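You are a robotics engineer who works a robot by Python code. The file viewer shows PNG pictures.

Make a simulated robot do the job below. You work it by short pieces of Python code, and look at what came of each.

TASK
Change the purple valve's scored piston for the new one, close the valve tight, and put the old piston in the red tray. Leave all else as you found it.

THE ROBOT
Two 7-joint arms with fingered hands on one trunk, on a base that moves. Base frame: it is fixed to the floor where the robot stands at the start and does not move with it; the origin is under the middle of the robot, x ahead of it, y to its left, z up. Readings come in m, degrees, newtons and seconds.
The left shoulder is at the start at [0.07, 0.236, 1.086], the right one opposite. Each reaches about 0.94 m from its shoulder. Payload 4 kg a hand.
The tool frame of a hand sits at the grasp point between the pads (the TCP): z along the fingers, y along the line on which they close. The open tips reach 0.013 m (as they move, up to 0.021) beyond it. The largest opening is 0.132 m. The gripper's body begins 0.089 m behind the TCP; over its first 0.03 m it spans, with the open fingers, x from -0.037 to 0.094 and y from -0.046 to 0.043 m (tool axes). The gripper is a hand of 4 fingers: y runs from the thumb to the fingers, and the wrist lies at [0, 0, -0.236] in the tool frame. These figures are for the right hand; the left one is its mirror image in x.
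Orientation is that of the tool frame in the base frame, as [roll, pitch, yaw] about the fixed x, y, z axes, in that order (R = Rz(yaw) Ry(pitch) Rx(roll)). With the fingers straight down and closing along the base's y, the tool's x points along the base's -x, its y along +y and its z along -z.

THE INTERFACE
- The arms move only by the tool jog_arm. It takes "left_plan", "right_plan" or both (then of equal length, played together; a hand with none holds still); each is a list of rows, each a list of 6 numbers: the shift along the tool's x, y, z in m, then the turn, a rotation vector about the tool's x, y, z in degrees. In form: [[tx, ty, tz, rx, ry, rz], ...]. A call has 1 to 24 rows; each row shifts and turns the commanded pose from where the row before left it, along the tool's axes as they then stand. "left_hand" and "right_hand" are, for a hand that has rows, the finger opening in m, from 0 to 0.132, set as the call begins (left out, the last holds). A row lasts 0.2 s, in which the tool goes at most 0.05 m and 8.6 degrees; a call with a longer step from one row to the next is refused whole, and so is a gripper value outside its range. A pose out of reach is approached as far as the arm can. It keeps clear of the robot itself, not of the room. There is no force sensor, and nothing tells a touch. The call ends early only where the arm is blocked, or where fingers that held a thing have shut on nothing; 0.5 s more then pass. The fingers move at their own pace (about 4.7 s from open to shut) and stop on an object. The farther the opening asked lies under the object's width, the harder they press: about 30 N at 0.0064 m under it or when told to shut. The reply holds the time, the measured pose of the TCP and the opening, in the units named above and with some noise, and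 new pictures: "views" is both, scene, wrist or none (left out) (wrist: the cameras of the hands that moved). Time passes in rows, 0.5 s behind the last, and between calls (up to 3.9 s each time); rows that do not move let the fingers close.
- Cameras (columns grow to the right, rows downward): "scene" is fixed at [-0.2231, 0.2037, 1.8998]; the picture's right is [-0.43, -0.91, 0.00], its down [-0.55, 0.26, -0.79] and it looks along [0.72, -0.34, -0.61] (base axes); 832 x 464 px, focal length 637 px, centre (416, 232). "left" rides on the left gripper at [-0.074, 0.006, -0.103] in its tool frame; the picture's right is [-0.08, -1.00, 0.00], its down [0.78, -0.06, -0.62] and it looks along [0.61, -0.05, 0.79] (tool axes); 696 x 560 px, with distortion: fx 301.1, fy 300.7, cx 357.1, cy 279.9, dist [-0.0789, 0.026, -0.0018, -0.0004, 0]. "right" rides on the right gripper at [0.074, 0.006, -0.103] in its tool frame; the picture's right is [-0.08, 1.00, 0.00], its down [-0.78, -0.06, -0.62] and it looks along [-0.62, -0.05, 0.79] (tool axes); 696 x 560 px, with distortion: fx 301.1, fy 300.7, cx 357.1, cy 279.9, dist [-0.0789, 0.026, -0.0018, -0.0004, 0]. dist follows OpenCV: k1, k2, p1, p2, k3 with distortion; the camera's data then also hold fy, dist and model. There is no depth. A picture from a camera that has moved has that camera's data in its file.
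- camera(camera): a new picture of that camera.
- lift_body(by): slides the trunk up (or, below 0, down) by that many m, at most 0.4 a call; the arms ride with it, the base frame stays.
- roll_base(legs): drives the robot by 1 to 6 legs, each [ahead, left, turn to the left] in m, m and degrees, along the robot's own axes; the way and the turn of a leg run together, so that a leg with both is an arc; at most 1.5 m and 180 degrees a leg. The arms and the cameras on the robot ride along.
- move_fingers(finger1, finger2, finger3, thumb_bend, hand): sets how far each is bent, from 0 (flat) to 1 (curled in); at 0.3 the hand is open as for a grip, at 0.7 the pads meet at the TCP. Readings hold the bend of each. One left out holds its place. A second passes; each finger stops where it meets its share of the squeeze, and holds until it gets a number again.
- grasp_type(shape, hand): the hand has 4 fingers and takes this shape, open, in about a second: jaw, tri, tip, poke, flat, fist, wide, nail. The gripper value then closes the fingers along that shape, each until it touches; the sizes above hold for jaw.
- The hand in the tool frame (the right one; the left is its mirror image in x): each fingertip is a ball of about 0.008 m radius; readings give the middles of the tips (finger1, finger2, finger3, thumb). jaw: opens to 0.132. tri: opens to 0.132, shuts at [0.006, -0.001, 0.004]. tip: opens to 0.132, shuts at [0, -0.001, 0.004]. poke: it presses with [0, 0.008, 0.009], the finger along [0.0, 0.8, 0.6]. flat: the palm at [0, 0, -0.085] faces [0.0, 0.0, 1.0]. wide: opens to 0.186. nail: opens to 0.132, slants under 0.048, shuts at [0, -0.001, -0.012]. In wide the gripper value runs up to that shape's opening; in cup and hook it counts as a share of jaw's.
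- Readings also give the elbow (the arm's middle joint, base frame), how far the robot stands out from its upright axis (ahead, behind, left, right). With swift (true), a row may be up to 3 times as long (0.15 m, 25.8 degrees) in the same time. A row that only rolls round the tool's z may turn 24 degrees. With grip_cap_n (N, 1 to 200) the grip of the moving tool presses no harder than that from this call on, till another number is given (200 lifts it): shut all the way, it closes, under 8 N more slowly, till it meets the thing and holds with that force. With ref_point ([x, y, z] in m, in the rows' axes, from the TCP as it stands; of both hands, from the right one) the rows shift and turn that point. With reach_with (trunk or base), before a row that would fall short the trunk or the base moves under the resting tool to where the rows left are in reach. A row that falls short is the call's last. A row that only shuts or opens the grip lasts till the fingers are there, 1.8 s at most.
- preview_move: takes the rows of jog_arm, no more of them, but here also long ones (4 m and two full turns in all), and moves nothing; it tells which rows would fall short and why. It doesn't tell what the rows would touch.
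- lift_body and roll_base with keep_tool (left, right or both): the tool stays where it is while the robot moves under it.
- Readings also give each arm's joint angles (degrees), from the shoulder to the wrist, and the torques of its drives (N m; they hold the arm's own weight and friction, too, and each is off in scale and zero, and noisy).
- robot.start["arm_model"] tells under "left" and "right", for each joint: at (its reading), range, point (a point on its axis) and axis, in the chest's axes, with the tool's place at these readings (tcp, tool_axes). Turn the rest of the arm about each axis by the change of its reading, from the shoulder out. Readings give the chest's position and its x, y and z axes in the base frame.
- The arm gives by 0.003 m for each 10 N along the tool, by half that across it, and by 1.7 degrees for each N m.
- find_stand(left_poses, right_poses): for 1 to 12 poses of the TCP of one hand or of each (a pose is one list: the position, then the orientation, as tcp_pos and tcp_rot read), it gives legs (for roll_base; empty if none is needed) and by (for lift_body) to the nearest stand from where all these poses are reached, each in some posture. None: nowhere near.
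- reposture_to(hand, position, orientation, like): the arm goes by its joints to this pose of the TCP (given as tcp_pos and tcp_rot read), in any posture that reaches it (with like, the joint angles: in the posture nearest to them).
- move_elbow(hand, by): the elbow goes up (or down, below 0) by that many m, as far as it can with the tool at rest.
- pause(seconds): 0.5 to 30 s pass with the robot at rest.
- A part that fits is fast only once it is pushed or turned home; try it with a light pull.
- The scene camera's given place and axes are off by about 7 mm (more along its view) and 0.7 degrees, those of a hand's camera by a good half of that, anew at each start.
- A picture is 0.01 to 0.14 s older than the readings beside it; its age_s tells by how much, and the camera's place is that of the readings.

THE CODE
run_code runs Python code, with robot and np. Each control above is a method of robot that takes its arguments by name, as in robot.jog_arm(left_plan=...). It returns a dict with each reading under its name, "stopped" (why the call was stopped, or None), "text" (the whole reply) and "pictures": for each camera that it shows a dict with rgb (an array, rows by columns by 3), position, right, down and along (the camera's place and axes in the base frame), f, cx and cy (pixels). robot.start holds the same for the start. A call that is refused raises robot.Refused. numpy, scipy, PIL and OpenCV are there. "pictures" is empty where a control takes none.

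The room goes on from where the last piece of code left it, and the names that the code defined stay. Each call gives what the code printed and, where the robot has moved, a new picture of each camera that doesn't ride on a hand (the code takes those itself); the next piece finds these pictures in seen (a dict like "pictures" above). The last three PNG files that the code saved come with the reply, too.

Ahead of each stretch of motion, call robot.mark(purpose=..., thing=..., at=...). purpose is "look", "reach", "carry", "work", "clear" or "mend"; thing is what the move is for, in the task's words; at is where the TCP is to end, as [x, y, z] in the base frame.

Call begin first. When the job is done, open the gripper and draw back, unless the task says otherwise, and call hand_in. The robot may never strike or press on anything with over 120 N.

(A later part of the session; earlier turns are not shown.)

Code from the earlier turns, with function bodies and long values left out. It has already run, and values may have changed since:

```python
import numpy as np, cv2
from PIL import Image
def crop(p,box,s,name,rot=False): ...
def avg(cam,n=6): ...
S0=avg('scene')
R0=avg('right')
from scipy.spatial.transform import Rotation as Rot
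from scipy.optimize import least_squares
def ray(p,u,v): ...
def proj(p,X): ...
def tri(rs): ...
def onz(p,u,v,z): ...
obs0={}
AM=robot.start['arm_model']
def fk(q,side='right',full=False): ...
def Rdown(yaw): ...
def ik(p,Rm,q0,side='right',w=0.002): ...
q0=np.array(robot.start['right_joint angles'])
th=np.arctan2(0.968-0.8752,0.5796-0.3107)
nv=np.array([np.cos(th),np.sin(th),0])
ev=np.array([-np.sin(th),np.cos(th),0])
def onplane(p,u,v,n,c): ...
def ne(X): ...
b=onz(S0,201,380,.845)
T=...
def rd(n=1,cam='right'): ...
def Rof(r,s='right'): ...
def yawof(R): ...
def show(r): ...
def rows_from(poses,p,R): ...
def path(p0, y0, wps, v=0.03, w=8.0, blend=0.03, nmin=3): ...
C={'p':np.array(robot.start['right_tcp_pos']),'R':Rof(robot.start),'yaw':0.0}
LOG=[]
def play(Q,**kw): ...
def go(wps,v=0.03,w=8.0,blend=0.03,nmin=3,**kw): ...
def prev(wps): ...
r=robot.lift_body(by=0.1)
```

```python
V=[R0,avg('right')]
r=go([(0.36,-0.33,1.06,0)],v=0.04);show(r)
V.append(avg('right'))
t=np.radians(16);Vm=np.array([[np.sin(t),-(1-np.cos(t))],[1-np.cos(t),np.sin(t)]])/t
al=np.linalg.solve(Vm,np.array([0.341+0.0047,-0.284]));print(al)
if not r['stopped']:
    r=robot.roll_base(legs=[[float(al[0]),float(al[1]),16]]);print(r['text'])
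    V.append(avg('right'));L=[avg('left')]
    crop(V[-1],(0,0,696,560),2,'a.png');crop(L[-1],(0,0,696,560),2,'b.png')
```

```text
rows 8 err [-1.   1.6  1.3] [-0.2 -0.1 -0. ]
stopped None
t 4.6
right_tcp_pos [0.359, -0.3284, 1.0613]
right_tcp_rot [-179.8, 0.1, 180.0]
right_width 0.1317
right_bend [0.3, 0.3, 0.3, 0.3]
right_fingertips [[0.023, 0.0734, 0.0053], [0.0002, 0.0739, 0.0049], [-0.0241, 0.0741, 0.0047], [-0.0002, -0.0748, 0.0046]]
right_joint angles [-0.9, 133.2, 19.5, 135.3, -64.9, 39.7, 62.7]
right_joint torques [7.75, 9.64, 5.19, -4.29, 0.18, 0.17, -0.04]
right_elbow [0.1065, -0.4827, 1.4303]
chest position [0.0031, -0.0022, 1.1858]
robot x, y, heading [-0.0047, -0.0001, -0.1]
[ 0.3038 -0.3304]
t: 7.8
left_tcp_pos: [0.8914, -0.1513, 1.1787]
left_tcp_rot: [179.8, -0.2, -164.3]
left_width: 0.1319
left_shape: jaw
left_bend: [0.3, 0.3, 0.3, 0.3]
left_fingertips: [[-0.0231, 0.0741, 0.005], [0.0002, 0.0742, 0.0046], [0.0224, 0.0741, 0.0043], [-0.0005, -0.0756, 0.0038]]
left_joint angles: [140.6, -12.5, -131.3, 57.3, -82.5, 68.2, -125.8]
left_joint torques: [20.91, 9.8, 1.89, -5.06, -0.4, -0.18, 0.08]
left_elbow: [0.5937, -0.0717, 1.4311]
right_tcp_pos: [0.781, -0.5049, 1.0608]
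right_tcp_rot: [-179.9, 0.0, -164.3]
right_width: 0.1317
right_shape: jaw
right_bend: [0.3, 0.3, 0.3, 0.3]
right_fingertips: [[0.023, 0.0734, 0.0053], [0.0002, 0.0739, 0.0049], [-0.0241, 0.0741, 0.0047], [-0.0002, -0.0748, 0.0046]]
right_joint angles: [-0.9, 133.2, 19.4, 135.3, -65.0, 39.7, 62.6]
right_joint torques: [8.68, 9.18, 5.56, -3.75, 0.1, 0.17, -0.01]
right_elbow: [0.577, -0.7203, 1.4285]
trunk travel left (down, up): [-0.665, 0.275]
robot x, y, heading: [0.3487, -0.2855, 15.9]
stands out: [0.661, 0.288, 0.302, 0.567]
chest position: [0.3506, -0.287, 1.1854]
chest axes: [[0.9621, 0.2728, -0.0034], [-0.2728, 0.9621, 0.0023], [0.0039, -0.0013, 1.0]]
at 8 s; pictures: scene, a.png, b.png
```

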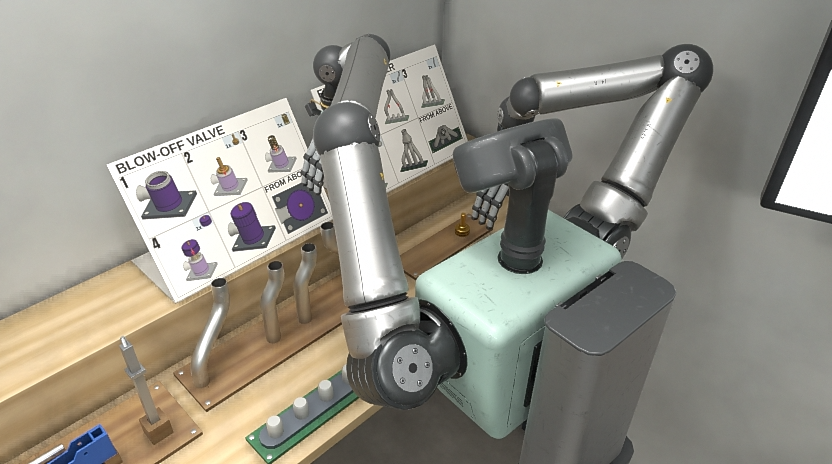

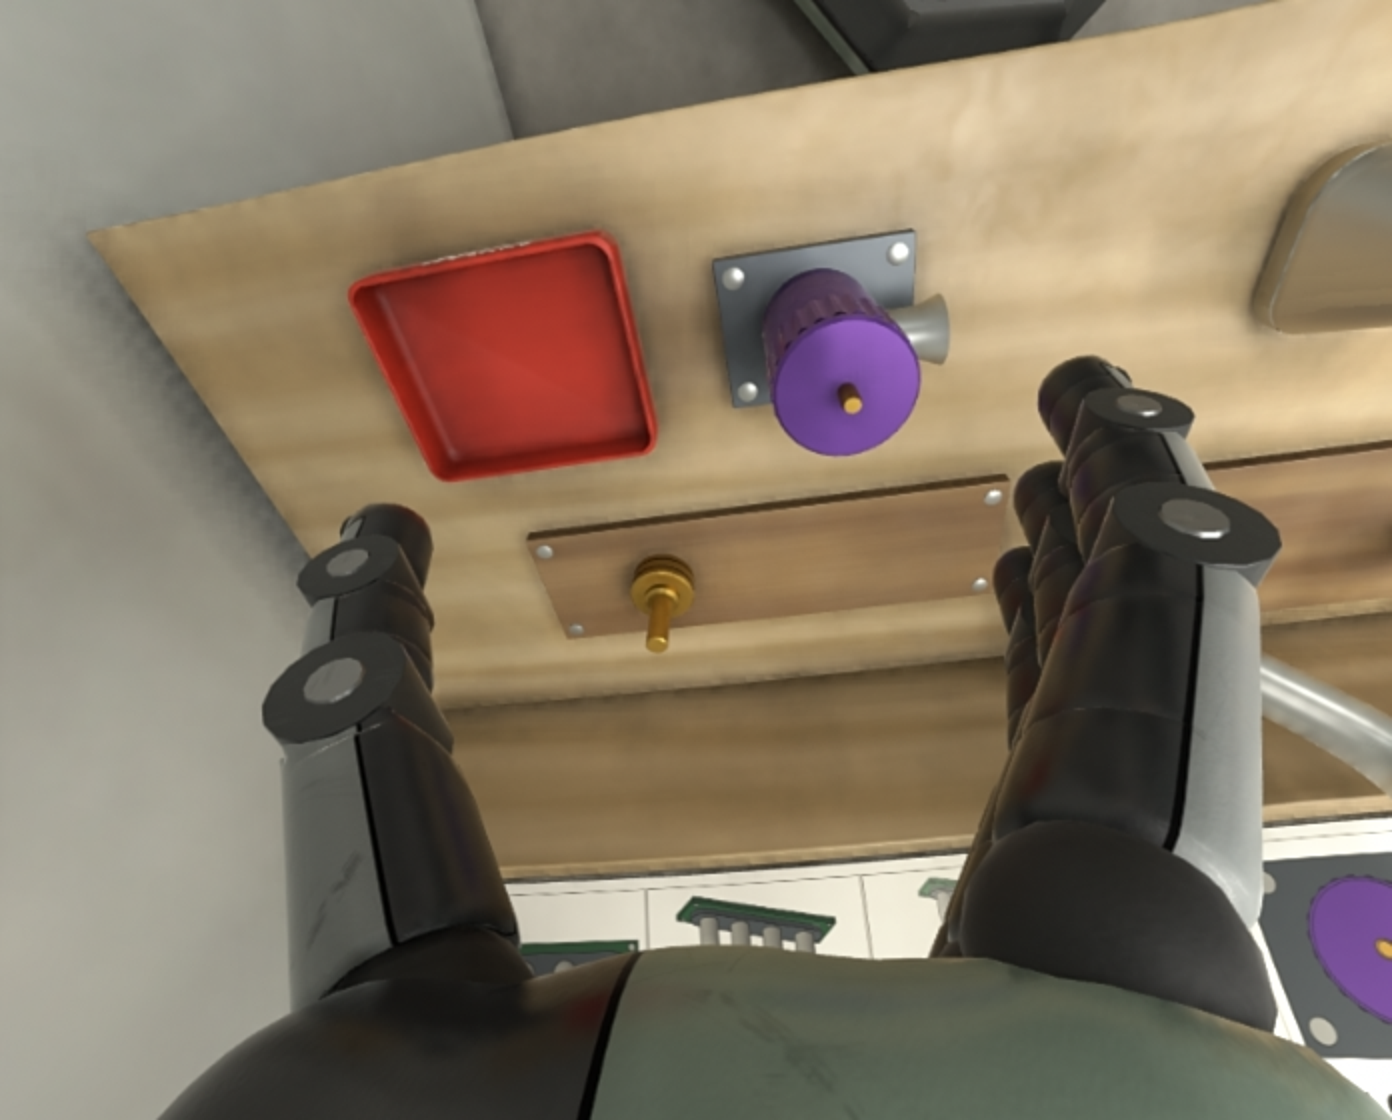

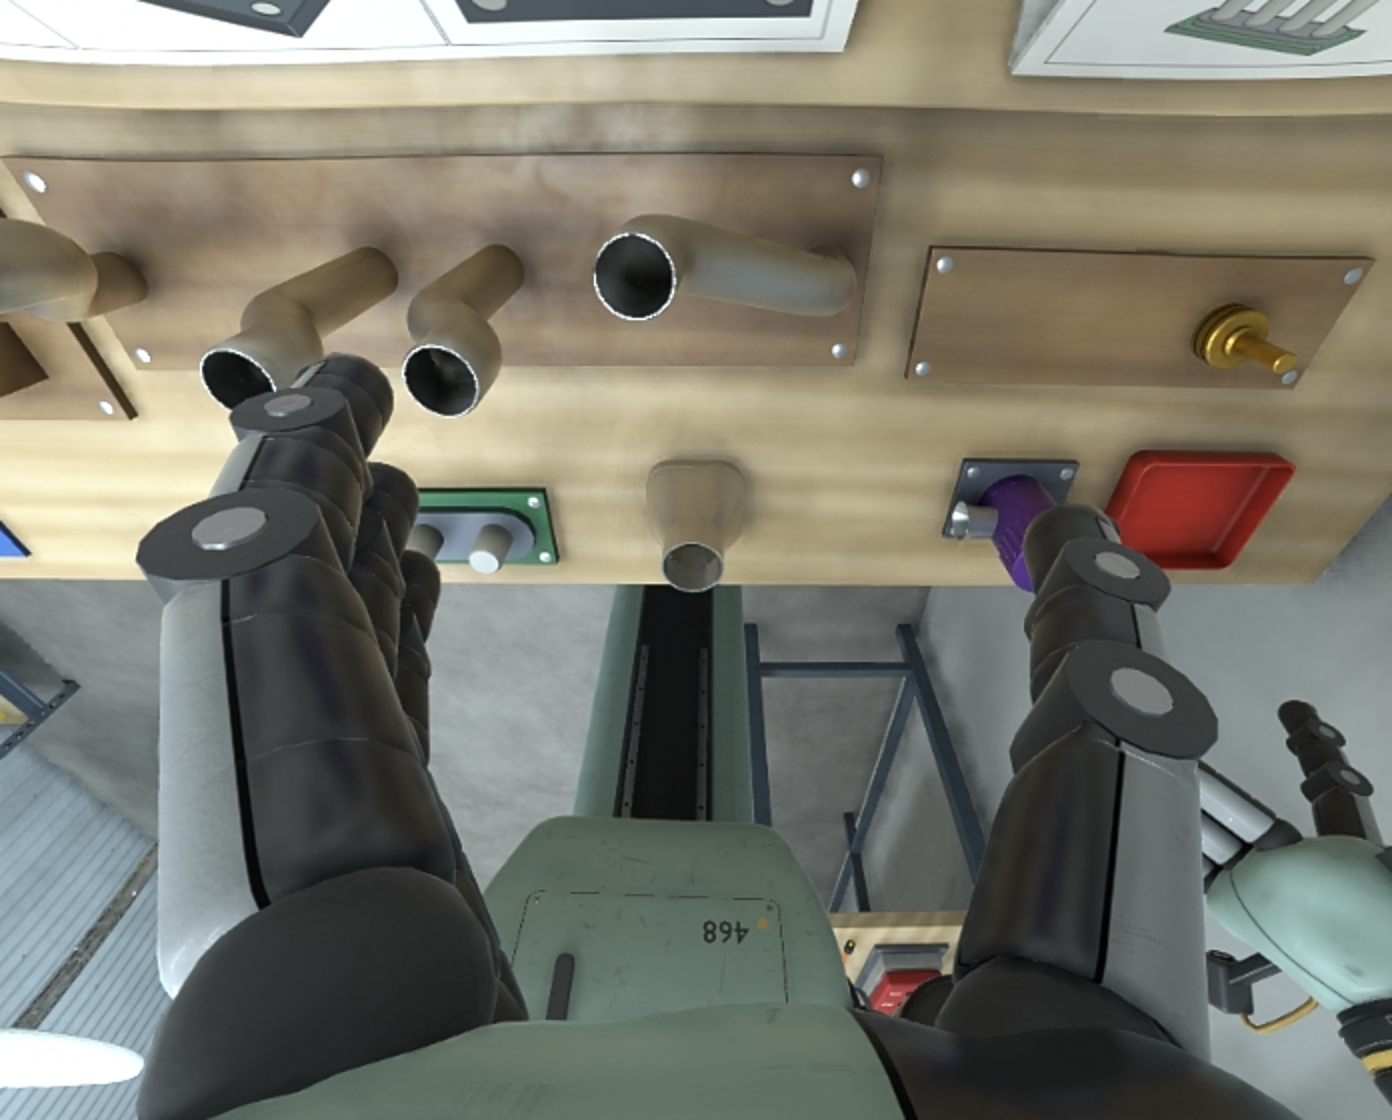

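```python
C.update(p=np.array(r['right_tcp_pos']),R=Rof(r),yaw=yawof(Rof(r)));print(C)
for i in range(3):
    x=robot.camera(camera='right');p=x['pictures']['right'];print(p['position'],p['along'],x['taken'])
def camR(p):
    M=np.stack([p['right'],p['down'],p['along']],1);U,_,Vt=np.linalg.svd(M);return U@Vt
print(C['R'].T@(V[3]['position']-C['p']),C['R'].T@camR(V[3]))
f3={'ps_nr':(733,277),'ps_nl':(898,252),'b_nr':(544,552),'b_fr':(576,630),'b_nl':(993,496),'b_fl':(980,584),'nip_top':(852,404),'pis_top':(657,644)}
X={}
for k,(a,b) in f3.items():
    X[k],e=tri([ray(V[3],a/2-.5,b/2-.5),ray(V[0],*obs0[k][1])]);print(k,X[k],e)
X['ps_fr']=onz(V[3],747/2-.5,391/2-.5,X['ps_nr'][2]);X['ps_fl']=X['ps_fr']+X['ps_nl']-X['ps_nr']
def blob(p,uv,k,rad):
    s=8;h=int(rad*2.2+3);u0,v0=int(round(uv[0])),int(round(uv[1]))
    if u0-h<0 or v0-h<0 or u0+h>=696 or v0+h>=560:return None
    im=cv2.resize(p['rgb'][v0-h:v0+h+1,u0-h:u0+h+1].astype(np.float32),None,fx=s,fy=s,interpolation=cv2.INTER_CUBIC)
    g=im[...,2]-0.5*im[...,0]
    yy,xx=np.mgrid[:g.shape[0],:g.shape[1]];U=(xx+.5)/s-.5+u0-h;W=(yy+.5)/s-.5+v0-h
    c=np.array(uv,float)
    for it in range(5):
        d=np.hypot(U-c[0],W-c[1]);bg=np.median(g[(d>rad*1.25)&(d<rad*1.6)]);fg=np.median(g[d<rad*.7])
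        m=(g>bg+.45*(fg-bg))&(d<rad*1.35)
        if m.sum()==0:return None
        c=np.array([U[m].mean(),W[m].mean()])
    return c if fg-bg>12 else None
def montage(items,name,h=12,s=8,cols=7):
    T=[]
    for p,uv,lab in items:
        M=np.array([[s,0,s*(h-uv[0])-.5],[0,s,s*(h-uv[1])-.5]],float)
        t=cv2.warpAffine(p['rgb'],M,(2*h*s,2*h*s),flags=cv2.INTER_CUBIC).copy()
        cv2.drawMarker(t,(h*s,h*s),(255,0,0),cv2.MARKER_CROSS,14,1);cv2.putText(t,lab,(2,14),0,.5,(0,255,0),1);T.append(t)
    while len(T)%cols:T.append(T[0]*0)
    Image.fromarray(np.vstack([np.hstack(T[i:i+cols]) for i in range(0,len(T),cols)])).save(name)
OBS={};it=[]
for i,p in enumerate(V):
    for k in X:
        uv=proj(p,X[k])[0];z=(X[k]-p['position'])@p['along']
        c=blob(p,uv,k,0.0047*301/z) if k[:2] in('ps','b_') else None
        if c is not None: OBS[i,k]=c
        it.append((p,c if c is not None else uv,f'{i}{k}'+('' if c is not None else '?')))
montage(it,'a.png',h=10,s=7,cols=10)
crop(V[3],(300,110,500,340),6,'b.png')
```

```text
{'p': array([ 0.781 , -0.5049,  1.0608]), 'R': array([[-0.9627, -0.2706,  0.0005],
       [-0.2706,  0.9627, -0.0017],
       [ 0.    , -0.0017, -1.    ]]), 'yaw': np.float64(15.7)}
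[ 0.7072 -0.5191  1.1641] [ 0.6058  0.1186 -0.7867] 
[ 0.7072 -0.5191  1.1641] [ 0.6058  0.1186 -0.7867] 
[ 0.7072 -0.5191  1.1641] [ 0.6058  0.1186 -0.7867] 
[ 0.0749  0.0061 -0.1033] [[-0.0762 -0.7846 -0.6153]
 [ 0.9971 -0.059  -0.0484]
 [ 0.0017 -0.6172  0.7868]]
ps_nr [ 0.7726 -0.4986  0.8576] [0.0002, 0.0002]
ps_nl [ 0.7457 -0.4249  0.8576] [0.0001, 0.0001]
b_nr [ 0.9559 -0.5819  0.8604] [0.0001, 0.0001]
b_fr [ 1.0243 -0.5586  0.8583] [0.0005, 0.0005]
b_nl [ 0.8599 -0.3191  0.8602] [0.0005, 0.0005]
b_fl [ 0.9257 -0.2948  0.86  ] [0.0002, 0.0002]
nip_top [ 0.7863 -0.4522  0.9546] [0.0003, 0.0003]
pis_top [ 0.9614 -0.5033  0.9207] [0.0001, 0.0001]
at 8 s; pictures: a.png, b.png
```

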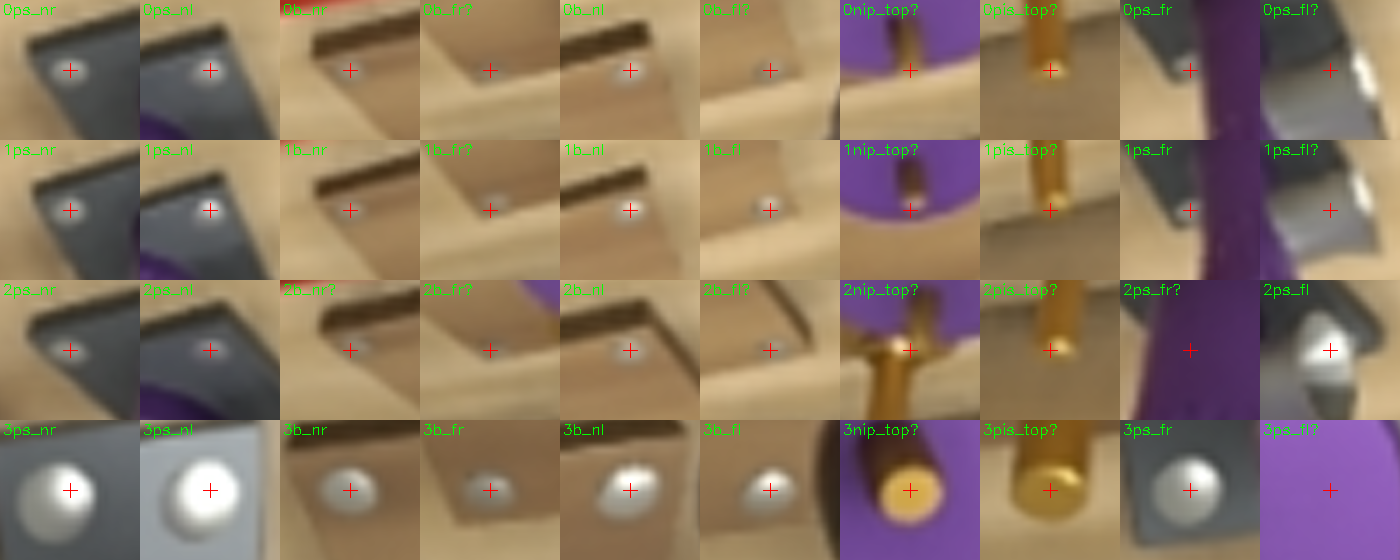

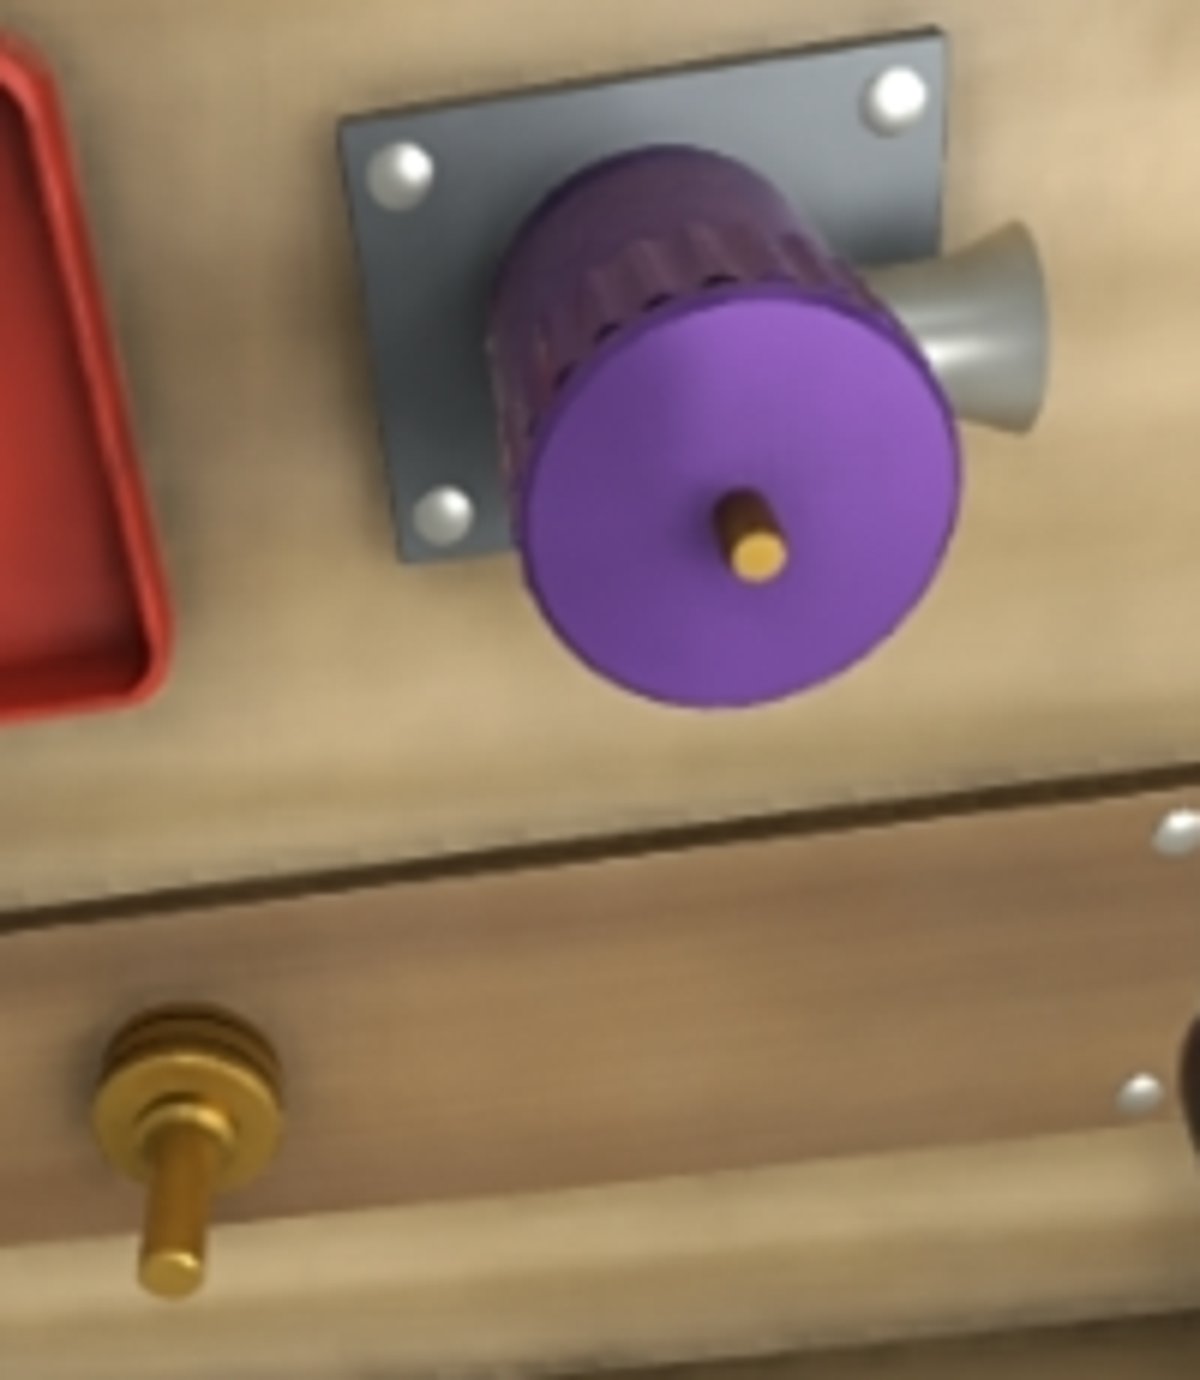

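```python
RV={3:r}
def snap(r,name='a.png',s=2):
    V.append(avg('right',4));RV[len(V)-1]=r;crop(V[-1],(0,0,696,560),s,name);print('view',len(V)-1)
robot.mark(purpose='reach',thing="purple valve's cap",at=[0.786,-0.452,0.927])
r=go([(0.786,-0.452,0.985,-75)],right_hand=0.10);show(r);snap(r)
```

```text
rows 13 err [-1.1  0.4  0.7] [-0.27  0.24  0.2 ]
stopped None
t 10.9
right_tcp_pos [0.7849, -0.4516, 0.9857]
right_tcp_rot [-179.7, 0.2, 105.2]
right_width 0.0989
right_bend [0.4, 0.4, 0.4, 0.41]
right_fingertips [[0.0227, 0.0582, 0.0058], [0.0002, 0.058, 0.0056], [-0.0231, 0.0588, 0.0059], [0.0007, -0.0593, 0.0039]]
right_joint angles [-22.7, 132.6, 31.7, 137.4, -60.8, 26.3, 165.3]
right_joint torques [11.79, 7.12, 5.17, -2.87, 0.07, -0.01, -0.1]
right_elbow [0.6598, -0.697, 1.404]
chest position [0.3491, -0.2864, 1.1856]
robot x, y, heading [0.3487, -0.2855, 15.9]
view 4
at 11 s; pictures: scene, a.png
```

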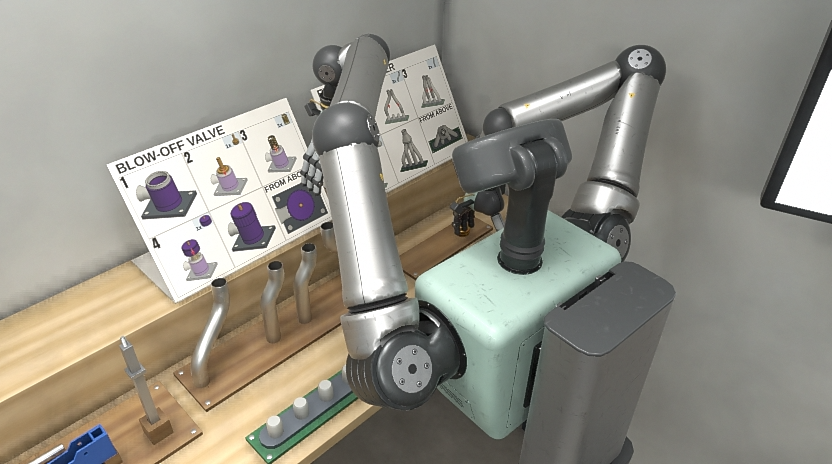

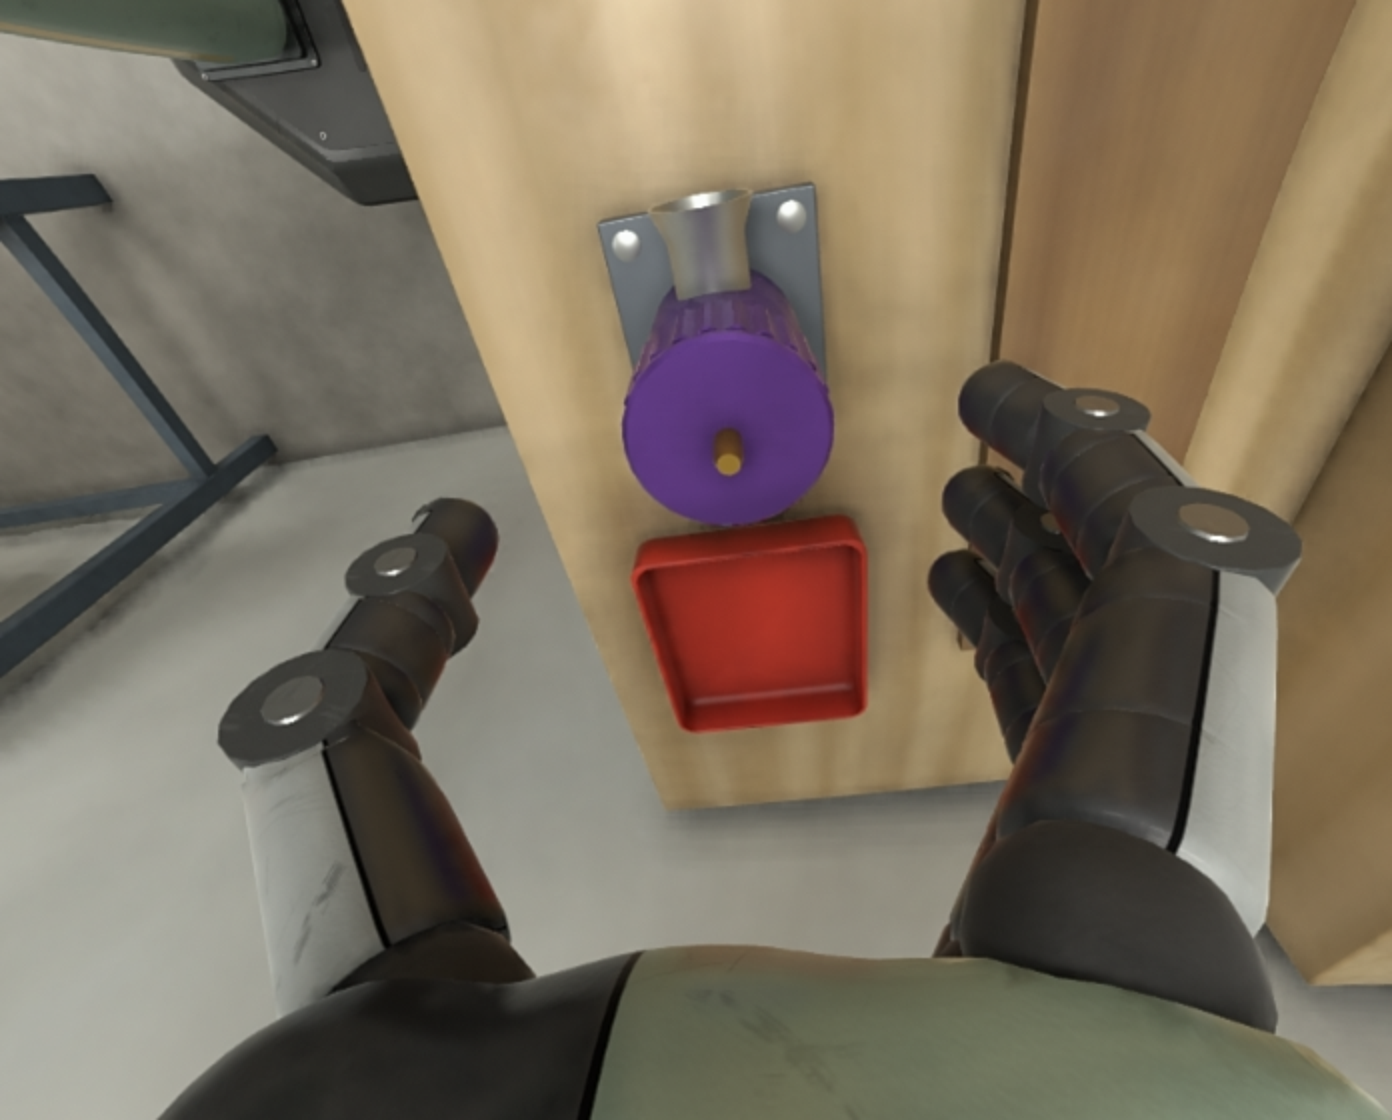

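```python
def overlay(p,curves,box,s,name,gain=1.0):
    im=cv2.resize(p['rgb'][box[1]:box[3],box[0]:box[2]],None,fx=s,fy=s,interpolation=cv2.INTER_CUBIC)
    im=(255*(im/255.)**(1/gain)).astype(np.uint8).copy()
    cols=[(0,255,0),(255,0,0),(0,255,255),(255,255,0),(255,0,255),(255,255,255)]
    for j,c in enumerate(curves):
        uv=(proj(p,c)+.5-np.array(box[:2]))*s-.5
        for q in uv: cv2.circle(im,(int(round(q[0])),int(round(q[1]))),1 if len(uv)>1 else 3,cols[j%6],-1)
    Image.fromarray(im).save(name)
def circ(c,r,n=60,ax=(0,0,1)):
    a=np.array(ax,float);a/=np.linalg.norm(a);u=np.cross(a,[1,0,0.01]);u/=np.linalg.norm(u);v=np.cross(a,u)
    t=np.linspace(0,2*np.pi,n,endpoint=False);return np.array(c)+r*(np.outer(np.cos(t),u)+np.outer(np.sin(t),v))
tc=np.mean([Rof(RV[i]).T@(V[i]['position']-RV[i]['right_tcp_pos']) for i in (3,4)],0)
Rc=Rot.from_matrix([Rof(RV[i]).T@camR(V[i]) for i in (3,4)]).mean().as_matrix()
for i in (3,4):print(Rof(RV[i]).T@(V[i]['position']-RV[i]['right_tcp_pos']),Rot.from_matrix(Rof(RV[i]).T@camR(V[i])@Rc.T).as_rotvec(degrees=True))
print(Rof(robot.start).T@(V[0]['position']-robot.start['right_tcp_pos']),Rot.from_matrix(Rof(robot.start).T@camR(V[0])@Rc.T).as_rotvec(degrees=True))
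def tips(p,r):
    out=[]
    for t in r['right_fingertips']:
        c=Rof(r)@t+r['right_tcp_pos'];out.append(circ(c,.008,40,c-p['position']))
    return out
overlay(V[4],tips(V[4],RV[4]),(190,160,550,340),4,'a.png',1.6)
crop(V[4],(285,80,435,280),6,'b.png')
```

```text
[ 0.0749  0.0061 -0.1033] [ 0.0843 -0.0418 -0.01  ]
[ 0.0741  0.0056 -0.1022] [-0.0843  0.0418  0.01  ]
[ 0.0765  0.0034 -0.1037] [ 0.1633 -0.0382 -0.0194]
at 11 s; pictures: a.png, b.png
```

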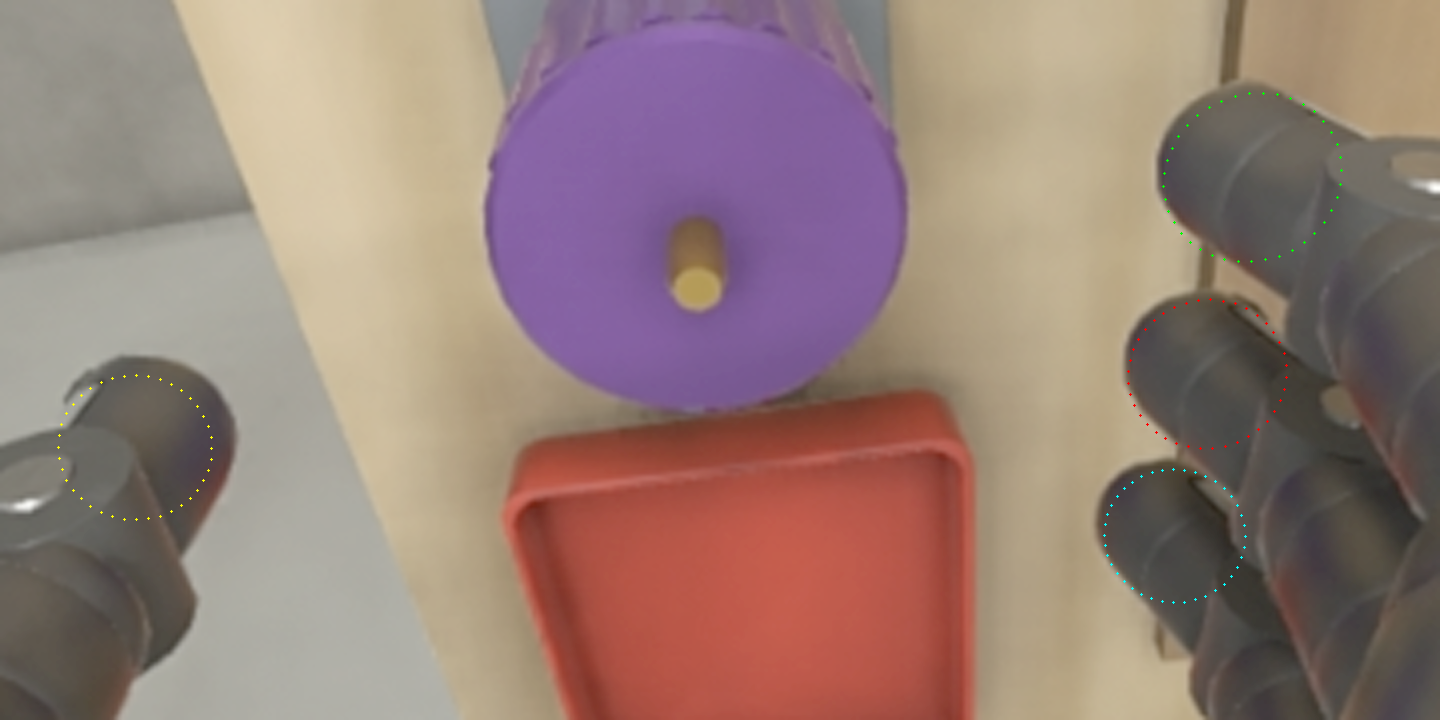

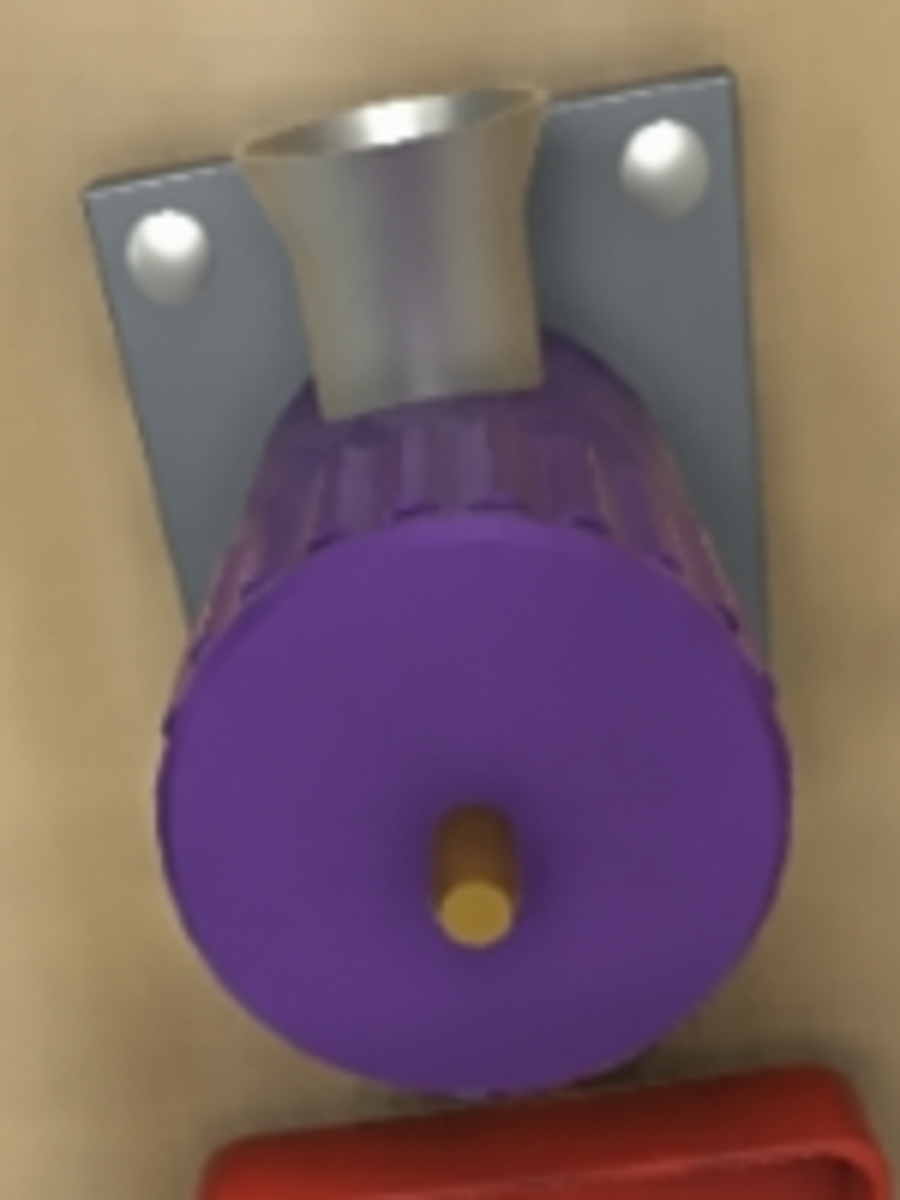

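```python
def cp(box,s,a,b):return np.array([box[0]+a/s-.5,box[1]+b/s-.5])
for k in [(0,'ps_fr'),(1,'ps_fr'),(2,'ps_fl')]:OBS.pop(k,None)
for k,ab in {'ps_nr':(400,175),'ps_nl':(894,101),'ps_fr':(443,515),'b_nl':(1177,830),'b_fl':(1138,1093),'nip_top':(758,556),'pis_top':(171,1273),'pc_nl':(945,37)}.items():OBS[3,k]=cp((300,110),6,*ab)
for k,ab in {'ps_nl':(168,258),'ps_fl':(665,169),'nip_top':(476,914),'pc_nl':(85,195)}.items():OBS[4,k]=cp((285,80),6,*ab)
OBS[0,'pis_top']=np.array(obs0['pis_top'][1]);OBS[1,'nip_top']=proj(V[1],X['nip_top'])[0]+[0.3,-.9]
X['pc_nl']=onz(V[3],*OBS[3,'pc_nl'],.856)
CAL=np.zeros(6)
def cal(p,c=None):
    c=CAL if c is None else c
    R=camR(p);q=dict(p);q['position']=p['position']+R@c[:3];R2=R@Rot.from_rotvec(c[3:]).as_matrix()
    q['right'],q['down'],q['along']=R2.T;return q
TIPOBS=[]
for t,ab in zip([(0.023,0.0583,0.0058),(0,0.0583,0.0058),(-0.023,0.0583,0.0058)],[(1249,171),(1205,367),(1169,527)]):
    TIPOBS.append((np.array(t),cp((190,160),4,*ab)))
tc=np.array([0.0742,0.0059,-0.1029])
toolcam=dict(V[4]);toolcam['position']=tc;toolcam['right'],toolcam['down'],toolcam['along']=Rc.T
def BA(verbose=True):
    global CAL
    ks=sorted({k for _,k in OBS})
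    def f(x):
        c=x[:6];Y={k:x[6+3*j:9+3*j] for j,k in enumerate(ks)};cs={i:cal(V[i],c) for i in {i for i,_ in OBS}}
        res=[(proj(cs[i],Y[k])[0]-uv)/(0.3 if i>=3 else 0.6) for (i,k),uv in OBS.items()]
        res+=[(proj(cal(toolcam,c),t)[0]-uv)/2.5 for t,uv in TIPOBS]
        res+=[c[:3]/.003,c[3:]/np.radians(.35)]
        for g in ['ps','b_']:
            z=np.array([Y[k][2] for k in ks if k[:2]==g]);res.append((z-z.mean())/.0001)
        res.append((Y['ps_nr']+Y['ps_fl']-Y['ps_nl']-Y['ps_fr'])/.0002)
        res.append((Y['b_nr']+Y['b_fl']-Y['b_nl']-Y['b_fr'])/.0002)
        return np.concatenate(res)
    s=least_squares(f,np.r_[CAL,np.concatenate([X[k] for k in ks])],x_scale=.001,loss='soft_l1')
    CAL=s.x[:6];sd=np.sqrt(np.diag(np.linalg.pinv(s.jac.T@s.jac)))
    print('cal',CAL[:3]*1000,np.degrees(CAL[3:]),'sd',sd[:3]*1000,np.degrees(sd[3:6]),'rms',np.sqrt(np.mean(s.fun**2)))
    for j,k in enumerate(ks):X[k]=s.x[6+3*j:9+3*j];print(k,X[k],(sd[6+3*j:9+3*j]*1000).round(1))
    for j,key in enumerate(OBS):
        if np.abs(s.fun[2*j:2*j+2]).max()>2:print('res',key,s.fun[2*j:2*j+2])
    print('plate centre',np.mean([X[k] for k in ks if k[:2]=='ps'],0))
BA()
ax=X['nip_top'][:2]
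for z in [.938,.94,.942,.944]:
    for i,box,pp in [(4,(285,80),[(157,800),(792,790),(480,1097),(478,515)]),(3,(300,110),[(519,530),(962,470),(715,709),(765,285)])]:
        W=np.array([onz(cal(V[i]),*cp(box,6,*ab),z)[:2] for ab in pp])
        s=least_squares(lambda x:np.linalg.norm(W-x[:2],axis=1)-x[2],np.r_[ax,.028]);print(z,i,s.x)
cv=[circ([*ax,z],.029,40) for z in (.941,.915,.856)]
overlay(cal(V[0]),cv,(380,345,455,435),10,'a.png',1.3)
overlay(cal(V[4]),cv,(285,80,435,280),6,'b.png',1.3)
```

```text
cal [-0.1526  0.3181 -0.5304] [-0.0641 -0.1189  0.038 ] sd [0.5209 0.6725 0.9402] [0.1207 0.0856 0.0909] rms 0.4450358527385945
b_fl [ 0.9281 -0.2949  0.8588] [1.  1.  1.9]
b_fr [ 1.0239 -0.5586  0.8588] [1.5 0.6 1.9]
b_nl [ 0.862  -0.319   0.8588] [0.8 0.9 1.9]
b_nr [ 0.9579 -0.5827  0.8588] [1.3 0.6 1.9]
nip_top [ 0.7879 -0.4518  0.953 ] [0.3 0.2 1.1]
pc_nl [ 0.7367 -0.4202  0.8562] [0.5 0.3 1.5]
pis_top [ 0.9616 -0.5042  0.9221] [2.9 0.5 3.1]
ps_fl [ 0.8017 -0.4051  0.8573] [0.3 0.4 1.4]
ps_fr [ 0.8284 -0.4789  0.8573] [0.4 0.3 1.4]
ps_nl [ 0.747  -0.425   0.8573] [0.4 0.3 1.4]
ps_nr [ 0.7737 -0.4987  0.8573] [0.5 0.4 1.4]
plate centre [ 0.7877 -0.4519  0.8573]
0.938 4 [ 0.788  -0.4521  0.0291]
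0.938 3 [ 0.7882 -0.4514  0.0291]
0.94 4 [ 0.7877 -0.4511  0.0287]
0.94 3 [ 0.7875 -0.452   0.0289]
0.942 4 [ 0.7875 -0.4501  0.0283]
0.942 3 [ 0.7868 -0.4526  0.0286]
0.944 4 [ 0.7873 -0.4491  0.0279]
0.944 3 [ 0.7861 -0.4532  0.0283]
at 11 s; pictures: a.png, b.png
```

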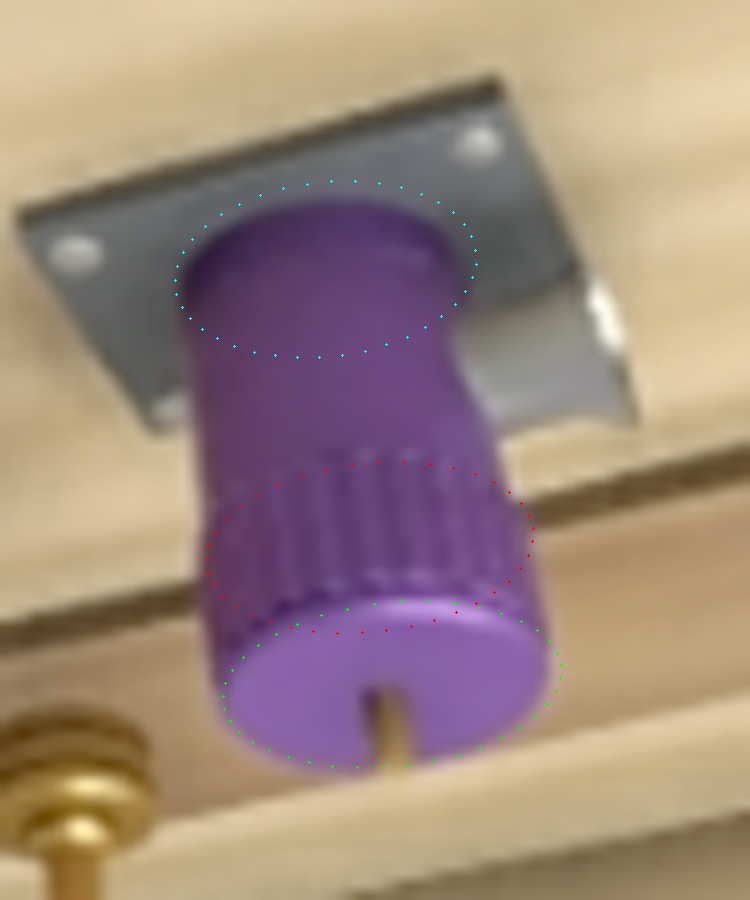

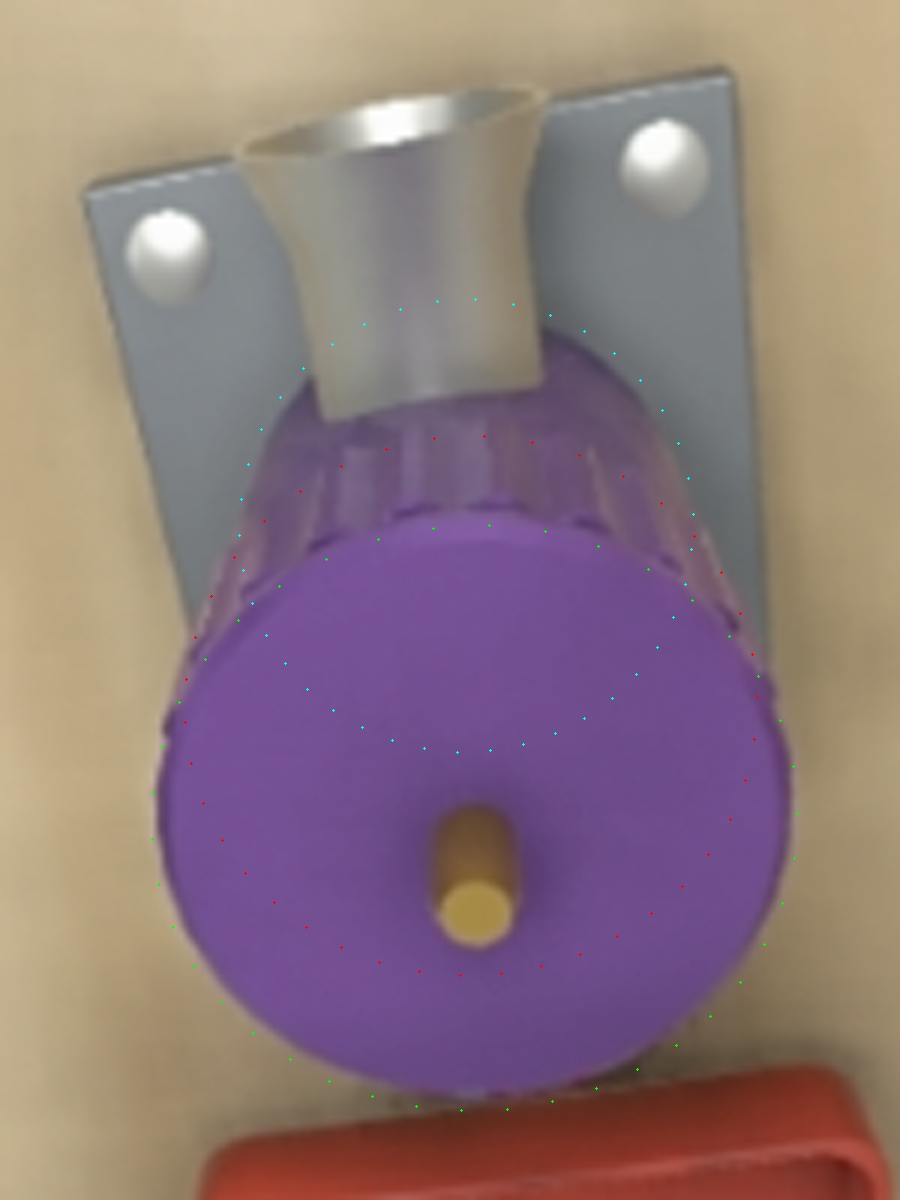

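```python
print(V[1]['position']-V[0]['position'],Rot.from_matrix(camR(V[1])@camR(V[0]).T).as_rotvec(degrees=True))
def tpose(p=None):
    if p is None:p=robot.camera(camera='right')['pictures']['right']
    R=camR(p)@Rc.T;return p['position']-R@tc,R
def anchor():
    p,R=tpose();y=yawof(R);y+=360*round((C['yaw']-y)/360);C.update(p=p,R=R,yaw=y)
def terr():
    p,R=tpose();print('cam-derived tcp',p,'err mm',((p-C['p'])*1000).round(1),'deg',Rot.from_matrix(R@C['R'].T).as_rotvec(degrees=True).round(2))
def grip(w,n=1,**kw):
    r=robot.jog_arm(right_plan=[[0]*6]*n,right_hand=w,**kw);LOG.append(r);return r
terr();anchor()
AX=np.array([0.7878,-0.4518])
robot.mark(purpose='reach',thing="purple valve's cap",at=[*AX,0.930])
r=go([(*AX,0.930,-75)],v=0.02,right_hand=0.078);terr()
r=grip(0.0);show(r);terr();snap(r)
```

```text
[0.0006 0.0002 0.0981] [0.1857 0.1724 0.0103]
cam-derived tcp [ 0.7847 -0.4516  0.9849] err mm [-1.3  0.4 -0.1] deg [-0.21  0.17  0.19]
rows 5 err [ 1.5 -0.9  1.6] [ 0.15 -0.17 -0.3 ]
cam-derived tcp [ 0.7879 -0.4518  0.9306] err mm [ 0.1 -0.   0.6] deg [ 0.15 -0.19 -0.32]
stopped None
t 14.8
right_tcp_pos [0.7892, -0.4526, 0.9313]
right_tcp_rot [179.8, 0.0, 104.6]
right_width 0.0449
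right_bend [0.61, 0.55, 0.61, 0.53]
right_fingertips [[0.0231, 0.0239, 0.0046], [-0.0003, 0.0321, 0.0049], [-0.0235, 0.0231, 0.0057], [0.0004, -0.0358, 0.0027]]
right_joint angles [-31.2, 132.8, 29.1, 137.5, -56.5, 15.9, 166.0]
right_joint torques [13.19, 6.85, 5.29, -1.09, -0.13, 0.18, -0.07]
right_elbow [0.6893, -0.683, 1.3843]
chest position [0.3494, -0.2864, 1.1856]
robot x, y, heading [0.3487, -0.2855, 15.9]
cam-derived tcp [ 0.7879 -0.4517  0.9302] err mm [0.1 0.1 0.2] deg [ 0.22 -0.29 -0.41]
view 5
at 15 s; pictures: scene, a.png
```

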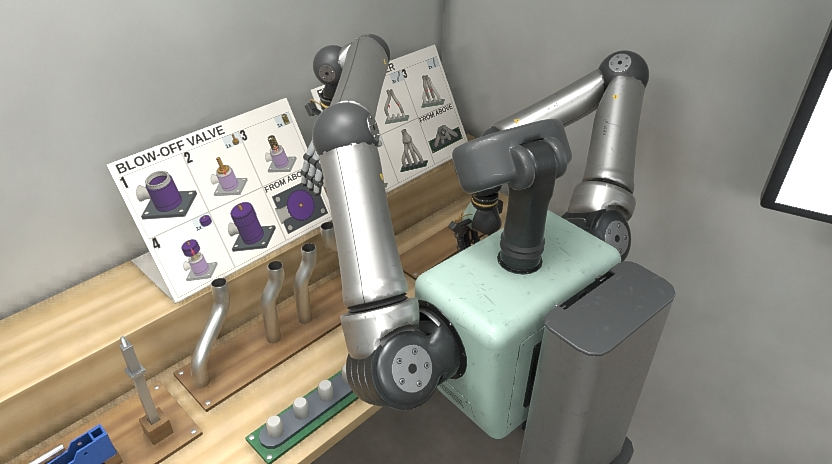

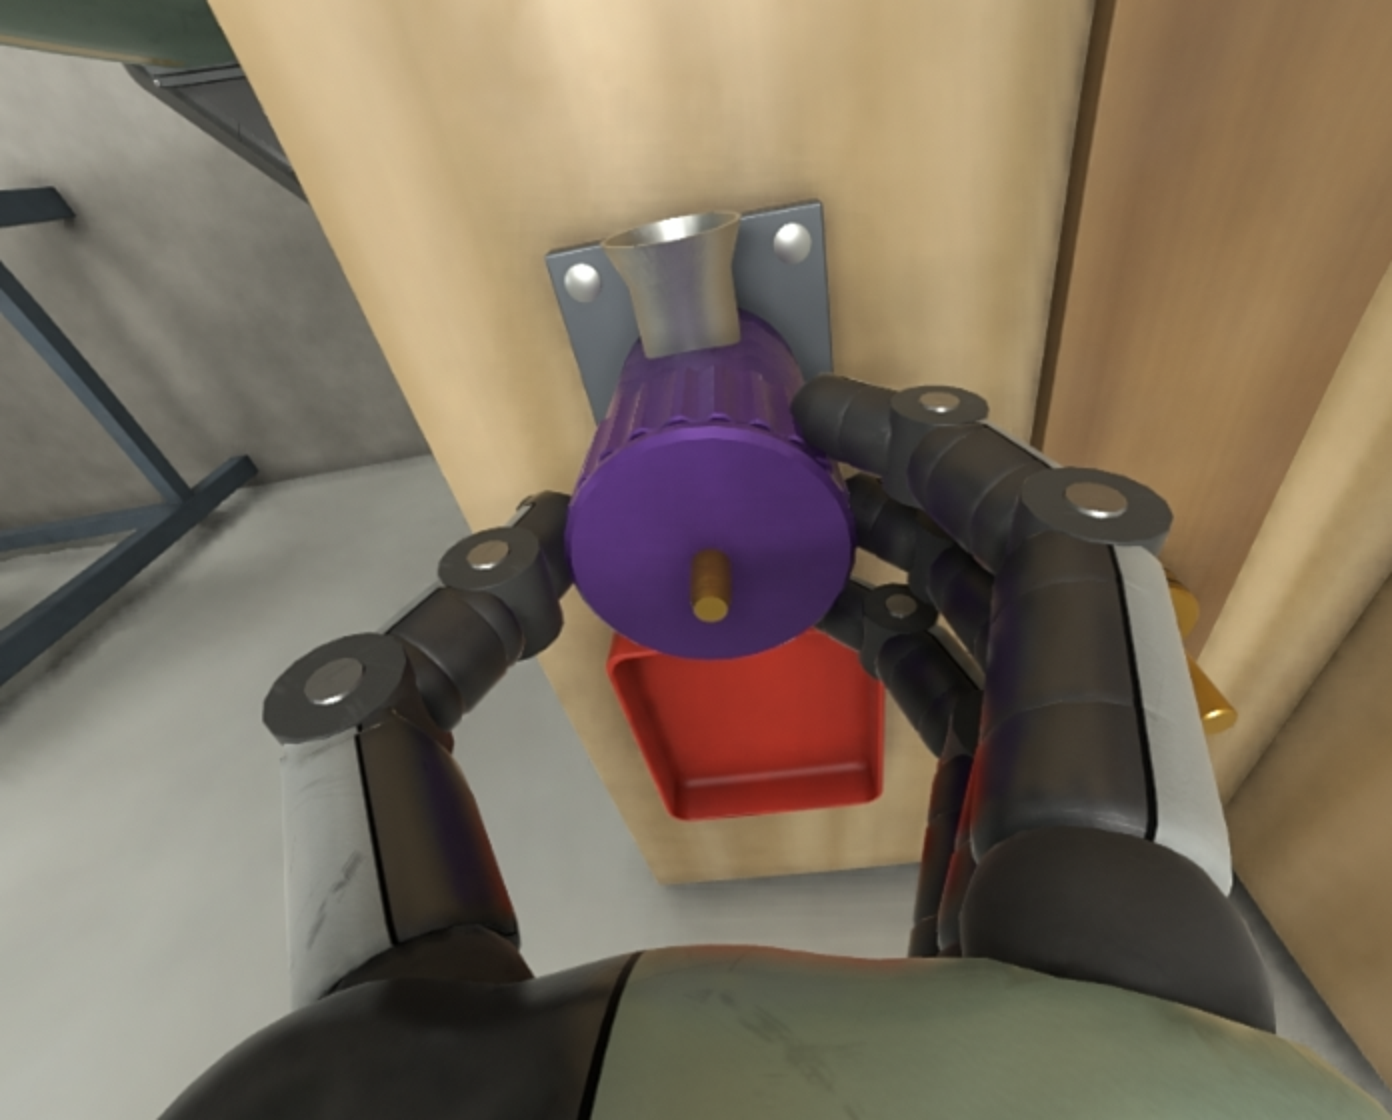

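```python
robot.mark(purpose='work',thing="purple valve's cap (unscrew)",at=[*AX,0.933])
r=go([(*AX,0.9307,22)],w=8.0);show(r);terr();snap(r)
box=(260,160,460,350)
a=np.hstack([V[i]['rgb'][box[1]:box[3],box[0]:box[2]] for i in (5,6)]);crop(a,(0,0,400,190),4,'b.png')
```

```text
rows 14 err [-1.2  1.2  0.6] [ 0.17 -0.15  0.  ]
stopped None
t 17.9
right_tcp_pos [0.7866, -0.4506, 0.9313]
right_tcp_rot [179.9, 0.2, -158.0]
right_width 0.0445
right_bend [0.61, 0.55, 0.61, 0.53]
right_fingertips [[0.0231, 0.0239, 0.0046], [-0.0003, 0.0321, 0.0049], [-0.0229, 0.0225, 0.0047], [0.0004, -0.0358, 0.0027]]
right_joint angles [-30.8, 133.2, 28.8, 137.7, -56.0, 16.3, 69.0]
right_joint torques [13.1, 7.4, 5.01, -2.6, -1.34, -0.14, -0.08]
right_elbow [0.6889, -0.6837, 1.3842]
chest position [0.3506, -0.2855, 1.1849]
robot x, y, heading [0.3487, -0.2855, 15.9]
cam-derived tcp [ 0.7871 -0.4506  0.9321] err mm [-0.7  1.2  1.4] deg [ 0.16 -0.11 -0.07]
view 6
at 18 s; pictures: scene, a.png, b.png
```

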